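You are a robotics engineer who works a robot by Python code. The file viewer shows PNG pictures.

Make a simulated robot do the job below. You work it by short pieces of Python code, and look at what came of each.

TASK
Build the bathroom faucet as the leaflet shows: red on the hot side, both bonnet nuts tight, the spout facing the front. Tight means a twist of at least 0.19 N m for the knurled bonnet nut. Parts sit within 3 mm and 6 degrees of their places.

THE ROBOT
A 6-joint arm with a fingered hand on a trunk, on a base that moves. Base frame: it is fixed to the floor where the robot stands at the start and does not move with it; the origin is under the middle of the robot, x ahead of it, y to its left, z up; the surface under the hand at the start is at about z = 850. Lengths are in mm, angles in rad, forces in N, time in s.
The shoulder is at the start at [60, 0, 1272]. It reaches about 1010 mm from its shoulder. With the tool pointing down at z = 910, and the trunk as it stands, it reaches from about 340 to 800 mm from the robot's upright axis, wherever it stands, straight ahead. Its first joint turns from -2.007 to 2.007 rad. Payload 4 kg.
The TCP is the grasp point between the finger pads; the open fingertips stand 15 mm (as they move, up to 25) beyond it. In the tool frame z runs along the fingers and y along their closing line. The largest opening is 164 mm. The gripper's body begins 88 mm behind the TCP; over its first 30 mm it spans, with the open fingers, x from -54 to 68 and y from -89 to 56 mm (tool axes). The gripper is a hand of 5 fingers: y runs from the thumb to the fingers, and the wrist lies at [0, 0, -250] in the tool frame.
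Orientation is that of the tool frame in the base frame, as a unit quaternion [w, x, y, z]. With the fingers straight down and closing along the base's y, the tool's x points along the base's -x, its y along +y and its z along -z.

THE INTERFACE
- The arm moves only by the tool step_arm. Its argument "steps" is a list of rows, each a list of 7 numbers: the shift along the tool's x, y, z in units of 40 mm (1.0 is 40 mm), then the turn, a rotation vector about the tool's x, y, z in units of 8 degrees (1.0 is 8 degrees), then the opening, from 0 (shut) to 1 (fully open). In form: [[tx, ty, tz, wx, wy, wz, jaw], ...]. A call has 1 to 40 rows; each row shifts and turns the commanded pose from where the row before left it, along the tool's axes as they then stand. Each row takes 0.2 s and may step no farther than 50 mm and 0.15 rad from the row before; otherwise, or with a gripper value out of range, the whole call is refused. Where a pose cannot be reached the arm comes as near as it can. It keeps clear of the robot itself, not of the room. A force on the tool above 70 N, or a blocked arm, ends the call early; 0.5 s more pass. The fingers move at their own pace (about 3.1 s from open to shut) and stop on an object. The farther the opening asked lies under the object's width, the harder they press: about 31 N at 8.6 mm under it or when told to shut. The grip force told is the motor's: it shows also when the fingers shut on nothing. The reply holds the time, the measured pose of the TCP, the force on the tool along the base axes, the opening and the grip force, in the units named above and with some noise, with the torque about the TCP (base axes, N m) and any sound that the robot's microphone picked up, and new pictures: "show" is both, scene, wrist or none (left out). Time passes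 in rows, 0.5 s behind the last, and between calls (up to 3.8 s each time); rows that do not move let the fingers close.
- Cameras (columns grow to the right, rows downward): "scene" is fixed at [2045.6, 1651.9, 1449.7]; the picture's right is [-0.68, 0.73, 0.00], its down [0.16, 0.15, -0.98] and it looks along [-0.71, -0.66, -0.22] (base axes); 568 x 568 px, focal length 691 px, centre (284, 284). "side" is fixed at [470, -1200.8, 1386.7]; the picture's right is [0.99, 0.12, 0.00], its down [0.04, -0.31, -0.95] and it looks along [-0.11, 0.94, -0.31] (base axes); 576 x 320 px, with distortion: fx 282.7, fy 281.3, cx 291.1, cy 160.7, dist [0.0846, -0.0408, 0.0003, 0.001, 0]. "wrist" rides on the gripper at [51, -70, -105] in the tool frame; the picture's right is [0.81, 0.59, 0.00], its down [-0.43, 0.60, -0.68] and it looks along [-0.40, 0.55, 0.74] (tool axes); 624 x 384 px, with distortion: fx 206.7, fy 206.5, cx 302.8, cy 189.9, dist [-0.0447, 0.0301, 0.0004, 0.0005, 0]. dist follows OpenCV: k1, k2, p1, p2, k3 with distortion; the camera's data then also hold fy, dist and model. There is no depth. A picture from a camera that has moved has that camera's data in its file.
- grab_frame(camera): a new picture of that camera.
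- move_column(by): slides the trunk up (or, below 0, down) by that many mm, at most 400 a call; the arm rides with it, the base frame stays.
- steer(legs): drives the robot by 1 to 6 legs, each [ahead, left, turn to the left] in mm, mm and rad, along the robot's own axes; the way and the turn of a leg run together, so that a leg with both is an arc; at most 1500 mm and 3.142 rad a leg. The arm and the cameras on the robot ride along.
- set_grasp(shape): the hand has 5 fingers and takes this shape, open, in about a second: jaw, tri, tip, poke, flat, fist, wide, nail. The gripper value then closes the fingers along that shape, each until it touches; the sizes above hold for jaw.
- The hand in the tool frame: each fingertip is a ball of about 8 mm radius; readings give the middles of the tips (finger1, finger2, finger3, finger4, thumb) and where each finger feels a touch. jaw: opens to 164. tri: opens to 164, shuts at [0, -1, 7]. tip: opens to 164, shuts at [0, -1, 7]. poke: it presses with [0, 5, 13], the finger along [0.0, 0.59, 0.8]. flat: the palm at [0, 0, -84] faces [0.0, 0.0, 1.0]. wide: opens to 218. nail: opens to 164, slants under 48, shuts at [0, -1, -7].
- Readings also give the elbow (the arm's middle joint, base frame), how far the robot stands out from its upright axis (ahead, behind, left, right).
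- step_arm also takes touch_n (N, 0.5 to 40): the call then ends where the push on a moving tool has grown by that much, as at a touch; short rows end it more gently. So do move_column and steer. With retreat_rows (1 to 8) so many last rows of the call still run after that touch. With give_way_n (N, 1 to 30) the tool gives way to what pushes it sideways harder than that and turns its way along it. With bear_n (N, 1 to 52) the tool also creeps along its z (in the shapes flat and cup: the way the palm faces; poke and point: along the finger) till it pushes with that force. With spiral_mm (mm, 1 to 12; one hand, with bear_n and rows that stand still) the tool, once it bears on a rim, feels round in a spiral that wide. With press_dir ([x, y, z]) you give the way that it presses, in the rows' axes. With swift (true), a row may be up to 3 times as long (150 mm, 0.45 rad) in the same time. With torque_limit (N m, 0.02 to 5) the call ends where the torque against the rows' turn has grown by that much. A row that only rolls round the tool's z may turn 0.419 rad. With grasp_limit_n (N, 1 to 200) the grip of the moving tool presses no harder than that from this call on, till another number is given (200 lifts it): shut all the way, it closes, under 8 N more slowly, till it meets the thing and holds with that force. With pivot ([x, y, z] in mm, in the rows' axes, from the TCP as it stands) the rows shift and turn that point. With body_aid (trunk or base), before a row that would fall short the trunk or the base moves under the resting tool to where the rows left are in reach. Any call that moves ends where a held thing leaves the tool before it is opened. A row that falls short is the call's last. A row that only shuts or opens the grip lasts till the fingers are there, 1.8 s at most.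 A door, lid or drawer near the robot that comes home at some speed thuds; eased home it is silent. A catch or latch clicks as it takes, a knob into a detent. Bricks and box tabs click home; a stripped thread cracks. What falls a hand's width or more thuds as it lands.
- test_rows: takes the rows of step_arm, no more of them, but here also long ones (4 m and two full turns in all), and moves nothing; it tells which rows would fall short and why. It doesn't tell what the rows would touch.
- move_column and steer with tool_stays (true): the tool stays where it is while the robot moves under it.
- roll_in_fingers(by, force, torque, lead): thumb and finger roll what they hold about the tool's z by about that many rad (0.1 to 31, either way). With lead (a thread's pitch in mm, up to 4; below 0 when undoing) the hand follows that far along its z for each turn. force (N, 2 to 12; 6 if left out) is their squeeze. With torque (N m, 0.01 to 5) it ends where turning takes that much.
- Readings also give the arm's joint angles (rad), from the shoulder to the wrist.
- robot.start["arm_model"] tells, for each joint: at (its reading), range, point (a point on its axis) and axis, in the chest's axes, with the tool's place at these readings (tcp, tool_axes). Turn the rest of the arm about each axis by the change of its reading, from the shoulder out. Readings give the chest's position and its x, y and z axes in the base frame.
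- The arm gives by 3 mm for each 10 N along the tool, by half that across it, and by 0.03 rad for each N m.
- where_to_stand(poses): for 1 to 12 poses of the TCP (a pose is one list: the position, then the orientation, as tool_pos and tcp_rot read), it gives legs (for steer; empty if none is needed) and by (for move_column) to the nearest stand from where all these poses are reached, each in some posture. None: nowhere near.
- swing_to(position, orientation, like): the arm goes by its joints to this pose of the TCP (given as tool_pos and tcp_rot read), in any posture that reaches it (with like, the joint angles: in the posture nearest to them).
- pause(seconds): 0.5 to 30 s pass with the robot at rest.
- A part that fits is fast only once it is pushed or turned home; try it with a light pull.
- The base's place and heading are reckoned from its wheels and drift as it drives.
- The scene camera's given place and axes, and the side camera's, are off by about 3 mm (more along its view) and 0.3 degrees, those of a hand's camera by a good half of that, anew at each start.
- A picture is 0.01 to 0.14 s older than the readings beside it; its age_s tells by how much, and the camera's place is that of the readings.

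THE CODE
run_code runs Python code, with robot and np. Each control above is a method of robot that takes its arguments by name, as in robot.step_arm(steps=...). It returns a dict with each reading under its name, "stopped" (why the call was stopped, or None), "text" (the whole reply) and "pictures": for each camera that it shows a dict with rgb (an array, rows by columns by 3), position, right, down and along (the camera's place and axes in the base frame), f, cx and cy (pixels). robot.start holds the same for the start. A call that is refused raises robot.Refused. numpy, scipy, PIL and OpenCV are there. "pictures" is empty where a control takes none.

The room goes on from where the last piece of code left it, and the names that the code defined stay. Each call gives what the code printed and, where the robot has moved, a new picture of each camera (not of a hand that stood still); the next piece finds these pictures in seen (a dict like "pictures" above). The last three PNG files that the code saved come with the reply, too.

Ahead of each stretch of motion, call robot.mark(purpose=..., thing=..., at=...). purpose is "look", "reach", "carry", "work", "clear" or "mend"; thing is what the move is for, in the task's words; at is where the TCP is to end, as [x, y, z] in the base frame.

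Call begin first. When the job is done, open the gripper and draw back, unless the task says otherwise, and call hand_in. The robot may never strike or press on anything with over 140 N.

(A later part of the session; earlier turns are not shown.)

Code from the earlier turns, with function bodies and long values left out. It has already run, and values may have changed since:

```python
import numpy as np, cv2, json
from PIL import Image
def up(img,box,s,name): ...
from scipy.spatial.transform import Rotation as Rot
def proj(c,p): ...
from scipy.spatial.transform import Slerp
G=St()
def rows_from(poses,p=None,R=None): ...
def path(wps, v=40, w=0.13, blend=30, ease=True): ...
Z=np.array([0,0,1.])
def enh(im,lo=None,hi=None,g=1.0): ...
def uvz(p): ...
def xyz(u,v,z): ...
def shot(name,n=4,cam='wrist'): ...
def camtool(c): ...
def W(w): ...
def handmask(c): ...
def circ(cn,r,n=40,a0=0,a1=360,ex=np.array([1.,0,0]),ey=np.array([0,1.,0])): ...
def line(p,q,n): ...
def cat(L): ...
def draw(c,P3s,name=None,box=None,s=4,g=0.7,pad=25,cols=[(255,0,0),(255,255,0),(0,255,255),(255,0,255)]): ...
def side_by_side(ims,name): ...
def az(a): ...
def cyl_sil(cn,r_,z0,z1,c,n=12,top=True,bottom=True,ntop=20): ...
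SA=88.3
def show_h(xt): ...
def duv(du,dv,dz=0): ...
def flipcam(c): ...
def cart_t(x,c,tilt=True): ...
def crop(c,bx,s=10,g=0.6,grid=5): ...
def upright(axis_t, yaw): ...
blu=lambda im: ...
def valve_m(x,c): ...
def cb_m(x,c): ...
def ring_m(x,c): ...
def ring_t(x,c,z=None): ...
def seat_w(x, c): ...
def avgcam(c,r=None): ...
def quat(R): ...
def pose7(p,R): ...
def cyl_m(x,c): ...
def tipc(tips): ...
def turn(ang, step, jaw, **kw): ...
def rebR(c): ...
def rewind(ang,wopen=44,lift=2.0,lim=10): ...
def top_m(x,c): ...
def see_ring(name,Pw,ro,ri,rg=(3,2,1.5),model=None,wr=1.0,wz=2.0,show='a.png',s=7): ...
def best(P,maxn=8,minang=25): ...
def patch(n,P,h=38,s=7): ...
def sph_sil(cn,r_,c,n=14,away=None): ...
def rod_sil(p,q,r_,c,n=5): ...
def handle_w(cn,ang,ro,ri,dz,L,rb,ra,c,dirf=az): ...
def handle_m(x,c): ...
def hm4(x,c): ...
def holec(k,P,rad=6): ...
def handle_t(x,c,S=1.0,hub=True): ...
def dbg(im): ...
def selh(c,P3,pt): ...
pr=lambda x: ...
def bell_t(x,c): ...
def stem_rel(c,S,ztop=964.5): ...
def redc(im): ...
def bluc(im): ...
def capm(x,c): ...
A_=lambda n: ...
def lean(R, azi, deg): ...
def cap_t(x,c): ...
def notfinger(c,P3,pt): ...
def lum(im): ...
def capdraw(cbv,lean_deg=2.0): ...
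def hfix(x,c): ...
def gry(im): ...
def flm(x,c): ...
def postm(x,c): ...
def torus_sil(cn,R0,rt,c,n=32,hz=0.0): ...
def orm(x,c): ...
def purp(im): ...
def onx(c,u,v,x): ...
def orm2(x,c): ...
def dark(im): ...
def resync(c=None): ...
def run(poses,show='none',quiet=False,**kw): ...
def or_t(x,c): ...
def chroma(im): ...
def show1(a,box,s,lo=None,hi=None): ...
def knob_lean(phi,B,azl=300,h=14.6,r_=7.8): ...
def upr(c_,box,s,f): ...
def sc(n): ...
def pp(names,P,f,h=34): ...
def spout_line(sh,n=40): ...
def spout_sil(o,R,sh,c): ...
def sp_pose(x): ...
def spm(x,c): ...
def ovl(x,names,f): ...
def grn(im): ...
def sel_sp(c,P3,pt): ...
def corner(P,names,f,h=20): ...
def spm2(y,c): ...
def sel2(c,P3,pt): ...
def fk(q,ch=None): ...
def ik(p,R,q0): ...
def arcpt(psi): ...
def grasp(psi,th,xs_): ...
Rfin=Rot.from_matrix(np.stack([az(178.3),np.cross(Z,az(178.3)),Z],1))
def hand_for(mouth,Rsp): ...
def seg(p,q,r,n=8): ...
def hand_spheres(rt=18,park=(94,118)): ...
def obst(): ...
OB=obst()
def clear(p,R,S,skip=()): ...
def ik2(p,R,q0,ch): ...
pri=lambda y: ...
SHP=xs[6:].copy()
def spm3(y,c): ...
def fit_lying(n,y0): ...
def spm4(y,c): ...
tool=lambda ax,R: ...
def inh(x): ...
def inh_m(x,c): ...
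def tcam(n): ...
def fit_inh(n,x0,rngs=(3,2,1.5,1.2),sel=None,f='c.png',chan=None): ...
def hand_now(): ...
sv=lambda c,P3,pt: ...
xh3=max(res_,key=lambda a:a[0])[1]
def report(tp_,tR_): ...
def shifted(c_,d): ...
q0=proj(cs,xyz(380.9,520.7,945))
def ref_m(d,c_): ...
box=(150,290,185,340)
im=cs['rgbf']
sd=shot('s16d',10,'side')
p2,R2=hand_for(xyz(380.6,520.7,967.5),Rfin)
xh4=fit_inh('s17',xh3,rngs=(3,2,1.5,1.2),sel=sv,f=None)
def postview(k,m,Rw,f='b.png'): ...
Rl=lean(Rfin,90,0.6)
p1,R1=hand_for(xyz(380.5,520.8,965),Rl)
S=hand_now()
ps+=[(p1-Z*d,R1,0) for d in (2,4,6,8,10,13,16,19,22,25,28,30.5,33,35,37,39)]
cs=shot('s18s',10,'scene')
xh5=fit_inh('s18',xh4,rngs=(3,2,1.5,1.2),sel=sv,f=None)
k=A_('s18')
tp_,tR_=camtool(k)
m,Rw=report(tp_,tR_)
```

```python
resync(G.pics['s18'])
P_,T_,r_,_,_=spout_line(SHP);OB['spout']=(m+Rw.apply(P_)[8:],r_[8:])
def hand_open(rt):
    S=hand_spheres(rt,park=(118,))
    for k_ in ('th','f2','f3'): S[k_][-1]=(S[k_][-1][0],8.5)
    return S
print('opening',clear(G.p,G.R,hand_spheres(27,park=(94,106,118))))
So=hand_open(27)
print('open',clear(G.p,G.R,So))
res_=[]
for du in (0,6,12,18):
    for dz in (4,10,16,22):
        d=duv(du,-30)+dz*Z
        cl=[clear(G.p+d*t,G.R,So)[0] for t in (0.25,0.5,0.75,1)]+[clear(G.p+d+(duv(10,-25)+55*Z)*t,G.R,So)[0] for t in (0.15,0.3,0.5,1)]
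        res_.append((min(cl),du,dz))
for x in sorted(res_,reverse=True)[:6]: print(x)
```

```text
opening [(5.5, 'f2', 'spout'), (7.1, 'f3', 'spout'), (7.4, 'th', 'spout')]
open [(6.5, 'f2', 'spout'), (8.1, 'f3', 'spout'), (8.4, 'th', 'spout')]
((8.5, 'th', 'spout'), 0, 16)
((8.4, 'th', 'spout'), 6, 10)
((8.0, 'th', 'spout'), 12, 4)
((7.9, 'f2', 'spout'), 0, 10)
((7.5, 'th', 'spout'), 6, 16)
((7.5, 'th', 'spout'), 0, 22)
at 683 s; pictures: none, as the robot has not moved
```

```python
p0=G.p.copy();R0=G.R
robot.mark(purpose='work',thing='spout',at=[float(x) for x in p0+1.5*Z])
r=run([(p0+0.8*Z,R0,0),(p0+1.6*Z,R0,0),(p0+1.6*Z,R0,0),(p0+1.6*Z,R0,0)])
c=shot('s19',4)
xh6=fit_inh('s19',xh5,rngs=(2,1.5,1.2),sel=sv,f=None);ph,Rh=inh(xh6);report(*camtool(A_('s19')))
print(r['wrist_force'],r.get('mean force'))
```

```text
{'t': 683.8, 'stopped': None, 'tool_pos': [949.7, 253.0, 1057.3], 'wrist_force': [-1.0, -3.5, -8.1], 'wrist_torque': [-0.09, -0.09, 0.03], 'grip_width': 19.8, 'finger_force': 25.6}
   yaw/tilt [-22.3  42.2  73.5] joints [0.201, 0.565, 0.0, 2.321, -1.796, 1.295, -2.639]
    mean force : [-0.97, -3.09, -7.37]
    touch : [None, [9.1, 5.5, 6.4], [-7.8, 6.0, 6.3], None, [0.1, -10.7, 4.8]]
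    joints allow a turn about the tool's z of : [5.585, -0.349]
    stops so far : 1, the hardest at 89 N
fit n [64] rms px 0.33
mouth [381.1 521.7 934.1] lean u,v deg [ 0.2 -0.2] outlet az 179.5
[-1.0, -3.5, -8.1] [-0.97, -3.09, -7.37]
at 684 s; pictures: scene, wrist, side
```

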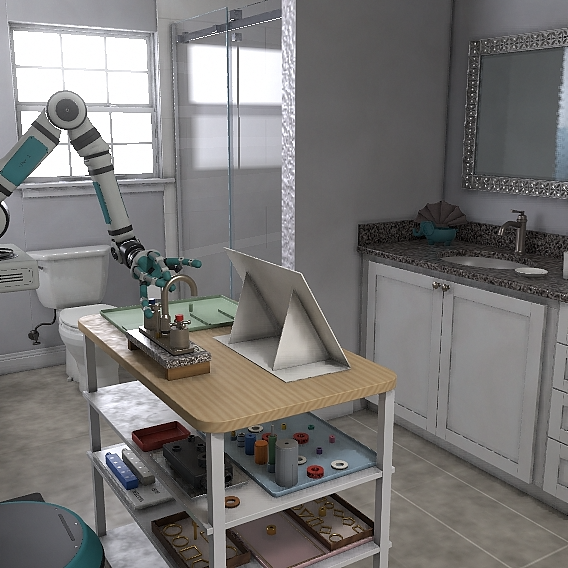

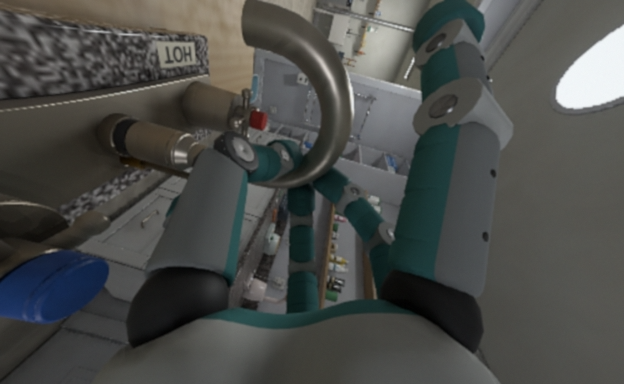

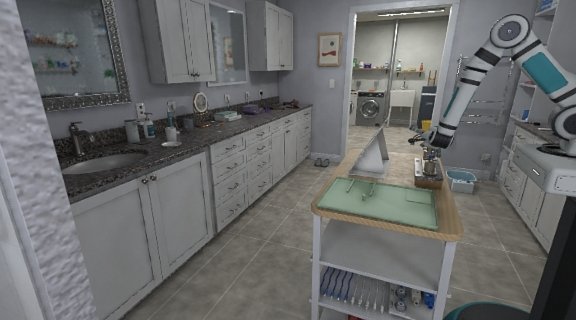

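```python
R0=G.R
pend=G.p+duv(25,-135)+85*Z
robot.mark(purpose='clear',thing='spout',at=[float(x) for x in pend])
r=run([(G.p.copy(),G.R,W(39))],grasp_limit_n=200)
assert r['grip_width']>33 and not any(t is not None for t in (r.get('touch') or []))
print(r['fingertips'])
c=shot('s20',3);resync(c);p0=G.p.copy();R0=G.R
a1=p0+duv(3,-30)+14*Z;a2=a1+duv(10,-25)+55*Z
ps=path([(a1,R0,W(39),8),(a2,R0,W(45),18),(pend,R0,W(70),25)])
print(min(clear(p,R,hand_open(j*82+8))[0] for p,R,j in ps))
t=robot.test_rows(steps=rows_from(ps));print(t['text'][:60]);assert 'every row is in reach' in t['text']
r=run(ps)
c=shot('z0',8);cs=shot('z0s',12,'scene');sd=shot('z0d',12,'side')
up(enh(c['rgbf'],g=0.7),(0,0,624,384),2,'a.png')
Image.fromarray(crop(cs,(115,268,220,385),s=9,grid=200)).save('b.png')
```

```text
{'t': 686.4, 'stopped': None, 'tool_pos': [949.7, 252.4, 1056.8], 'wrist_force': [0.0, 0.3, -0.2], 'wrist_torque': [-0.04, -0.03, 0.01], 'grip_width': 38.4, 'finger_force': 0.1}
   yaw/tilt [-22.1  41.9  73.6] joints [0.197, 0.569, 0.0, 2.32, -1.794, 1.295, -2.639]
    mean force : [-0.2, -0.43, -0.41]
    joints allow a turn about the tool's z of : [5.585, -0.349]
    stops so far : 1, the hardest at 89 N
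[[111.6, -37.6, -9.7], [16.2, 22.5, 6.5], [-15.9, 22.5, 7.1], [-112.9, -36.0, -10.9], [0.1, -27.0, 7.6]]
(8.1, 'f2', 'spout')
every row is in reach
fingertips at the last pose, as now be
{'t': 689.3, 'stopped': None, 'tool_pos': [941.1, 117.7, 1144.3], 'wrist_force': [0.3, -0.3, 0.3], 'wrist_torque': [0.01, -0.01, -0.02], 'grip_width': 68.2, 'finger_force': 0.0}
   yaw/tilt [-22.4  42.3  73.1] joints [-0.182, 0.246, 0.0, 2.456, -1.396, 1.412, -2.826]
    joints allow a turn about the tool's z of : [0.0, 0.0]
    stops so far : 1, the hardest at 89 N
at 689 s; pictures: scene, wrist, side, a.png, b.png
```

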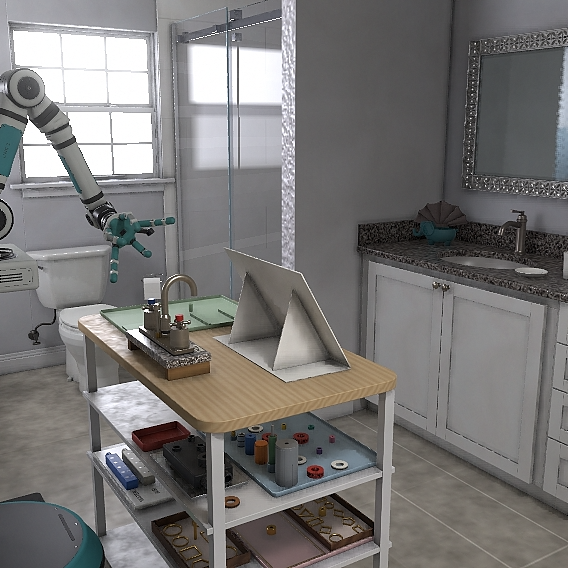

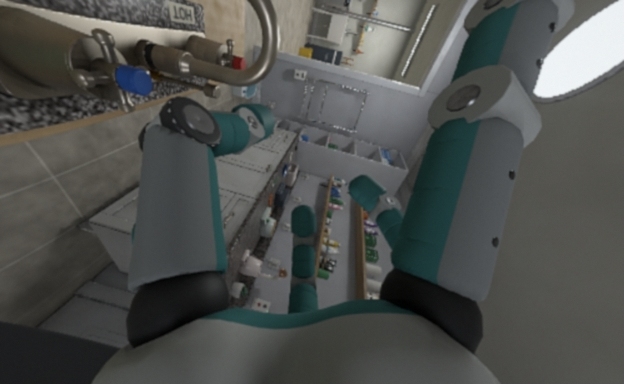

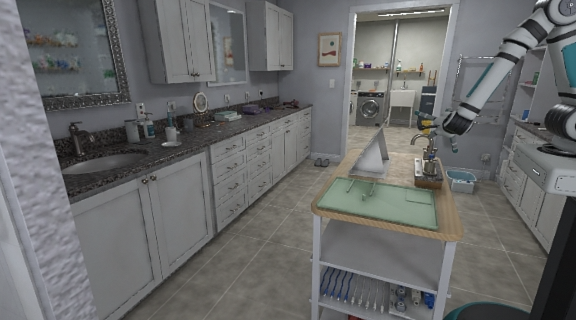

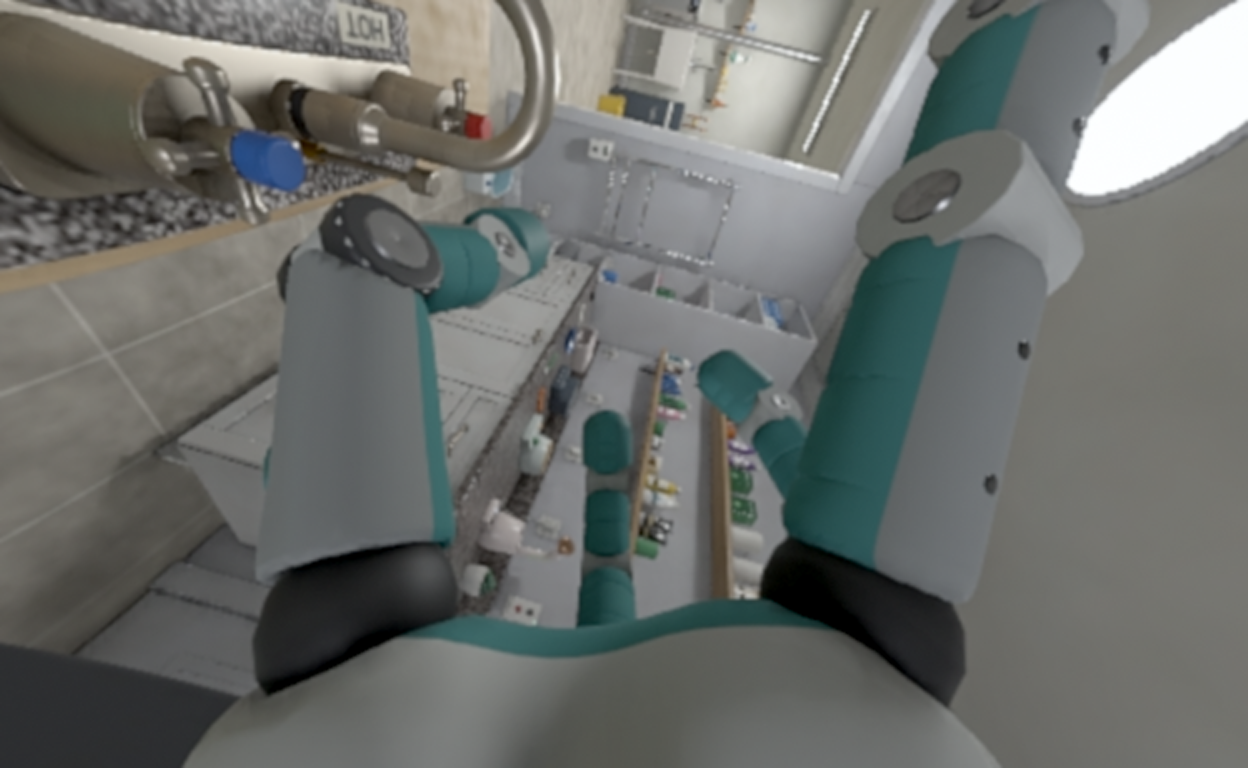

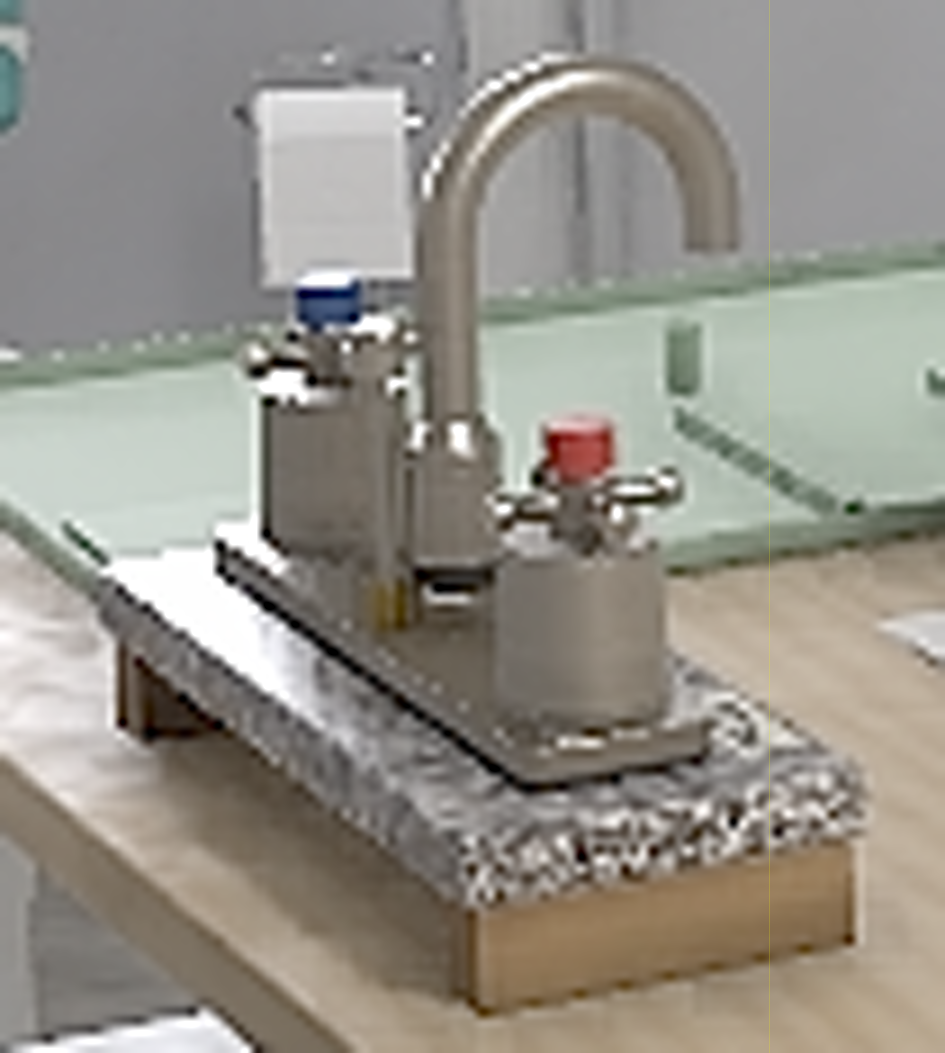

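```python
k=A_('z0')
def arms(s,ang): return np.concatenate([line(xyz(s[0],s[1],974.7),xyz(s[0],s[1],974.7)+az(ang+a)*29,6)[0] for a in (0,90,180,270)])
Pk=[cyl_sil(xyz(403,520.4,0),7.5,989,1004,k,n=4,ntop=10)[0],line(xyz(403,520.4,930),xyz(403,520.4,989),10)[0]]
draw(k,[np.concatenate(Pk),np.concatenate([arms((378.3,426.3),SA),arms((383.7,616),SA)]),spout_sil(xyz(380.9,520.7,933.5),Rfin,SHP,k)[0]],'a.png',box=(50,0,295,125),s=5)
k2=A_('s20');q=proj(k2,xyz(403,520.4,997));print(q)
side_by_side([crop(G.pics[n],(145,295,175,342),s=13,grid=5) for n in ('n19s','n23s','z0s')],'b.png')
k3=A_('n23');draw(k3,[np.concatenate([cyl_sil(xyz(403,520.4,0),7.5,989,1004,k3,n=4,ntop=10)[0],line(xyz(403,520.4,930),xyz(403,520.4,989),10)[0]]),arms((378.3,426.3),SA)],'c.png',box=(280,55,465,160),s=6);
```

```text
[222.79001315 185.11200381]
at 689 s; pictures: a.png, b.png, c.png
```

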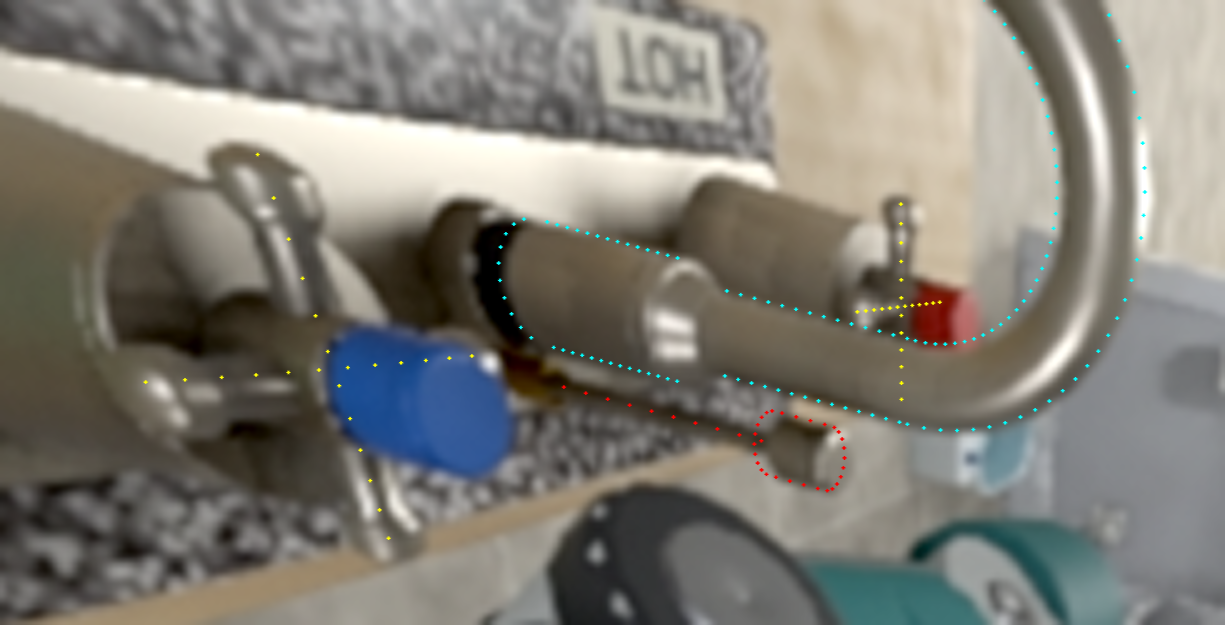

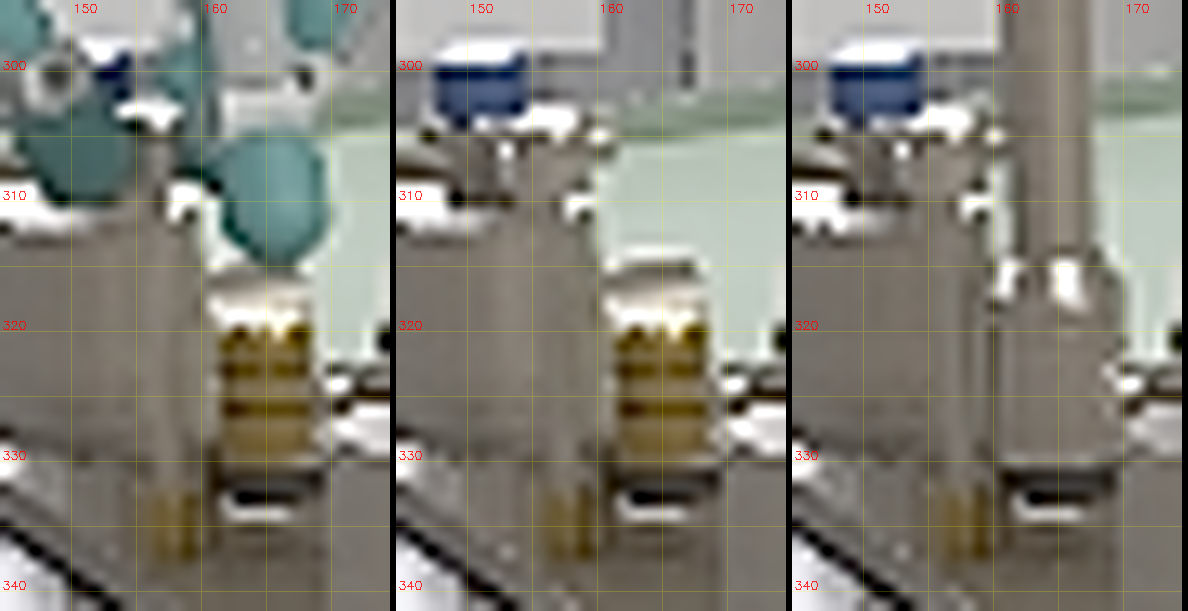

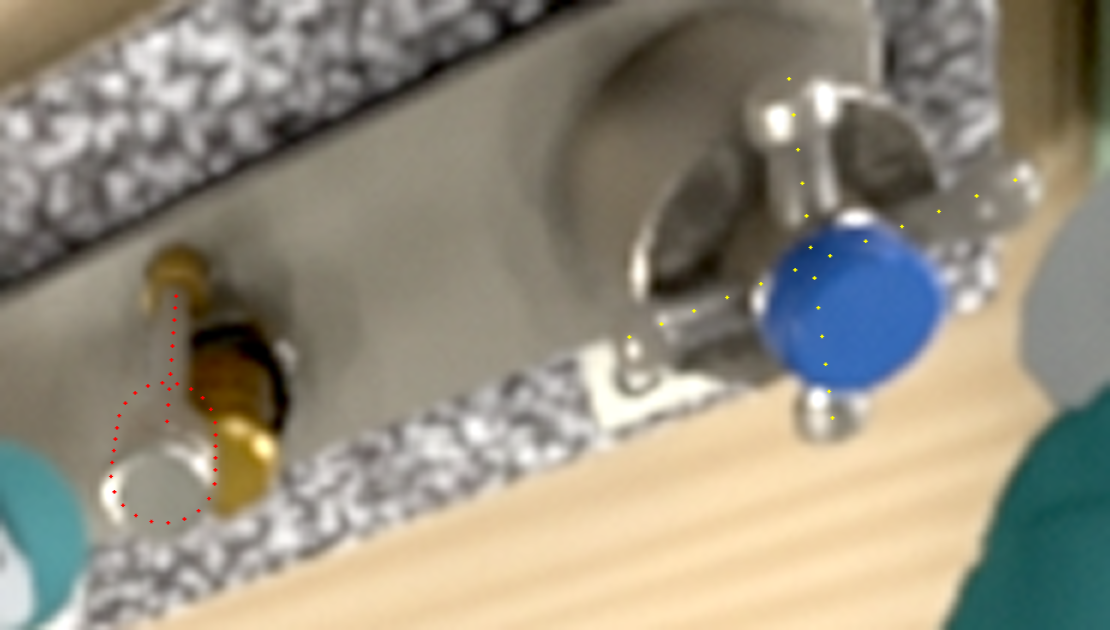

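```python
s0=robot.start['pictures']['scene']['rgb'];s1=G.pics['z0s']['rgbf'].astype(np.uint8)
f=lambda im:cv2.resize(im[230:568,60:420],None,fx=1.8,fy=1.8,interpolation=cv2.INTER_CUBIC)
Image.fromarray(np.concatenate([f(s0),f(s1)],1)).save('a.png')
d0=robot.start['pictures']['side']['rgb'] if 'side' in robot.start['pictures'] else G.pics['d_t2']['rgb'];d1=G.pics['z0d']['rgbf'].astype(np.uint8)
g=lambda im:cv2.resize(im[115:260,295:485],None,fx=3.4,fy=3.4,interpolation=cv2.INTER_CUBIC)
Image.fromarray(np.concatenate([g(d0),g(d1)],1)).save('b.png')
```

```text
at 689 s; pictures: a.png, b.png
```

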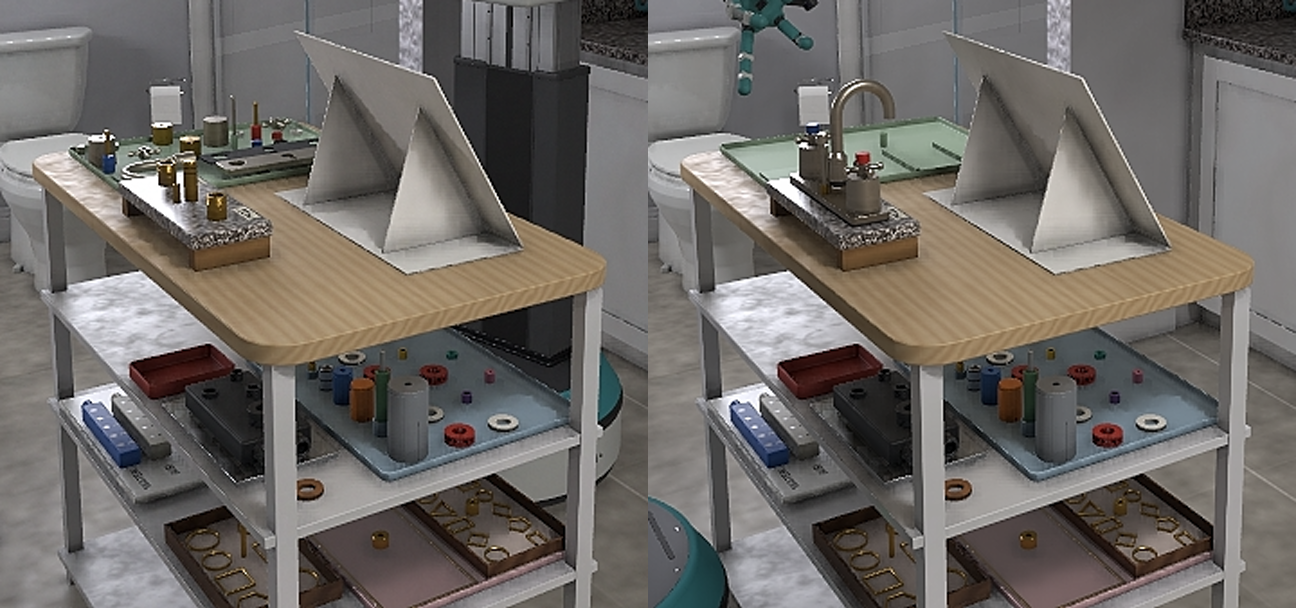

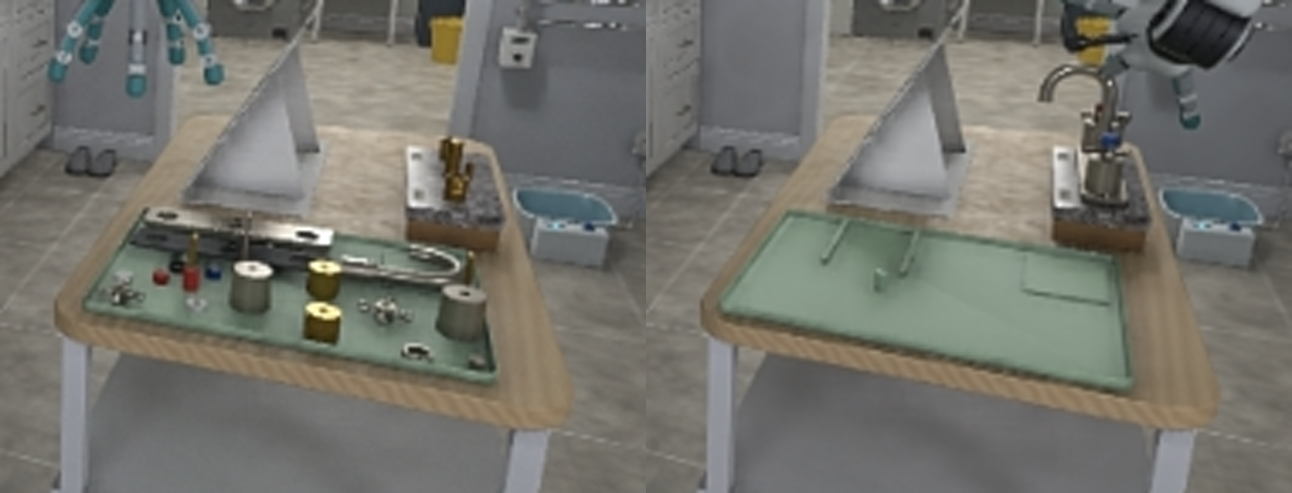

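Request:
hand_in()

```text
Handed in.
```

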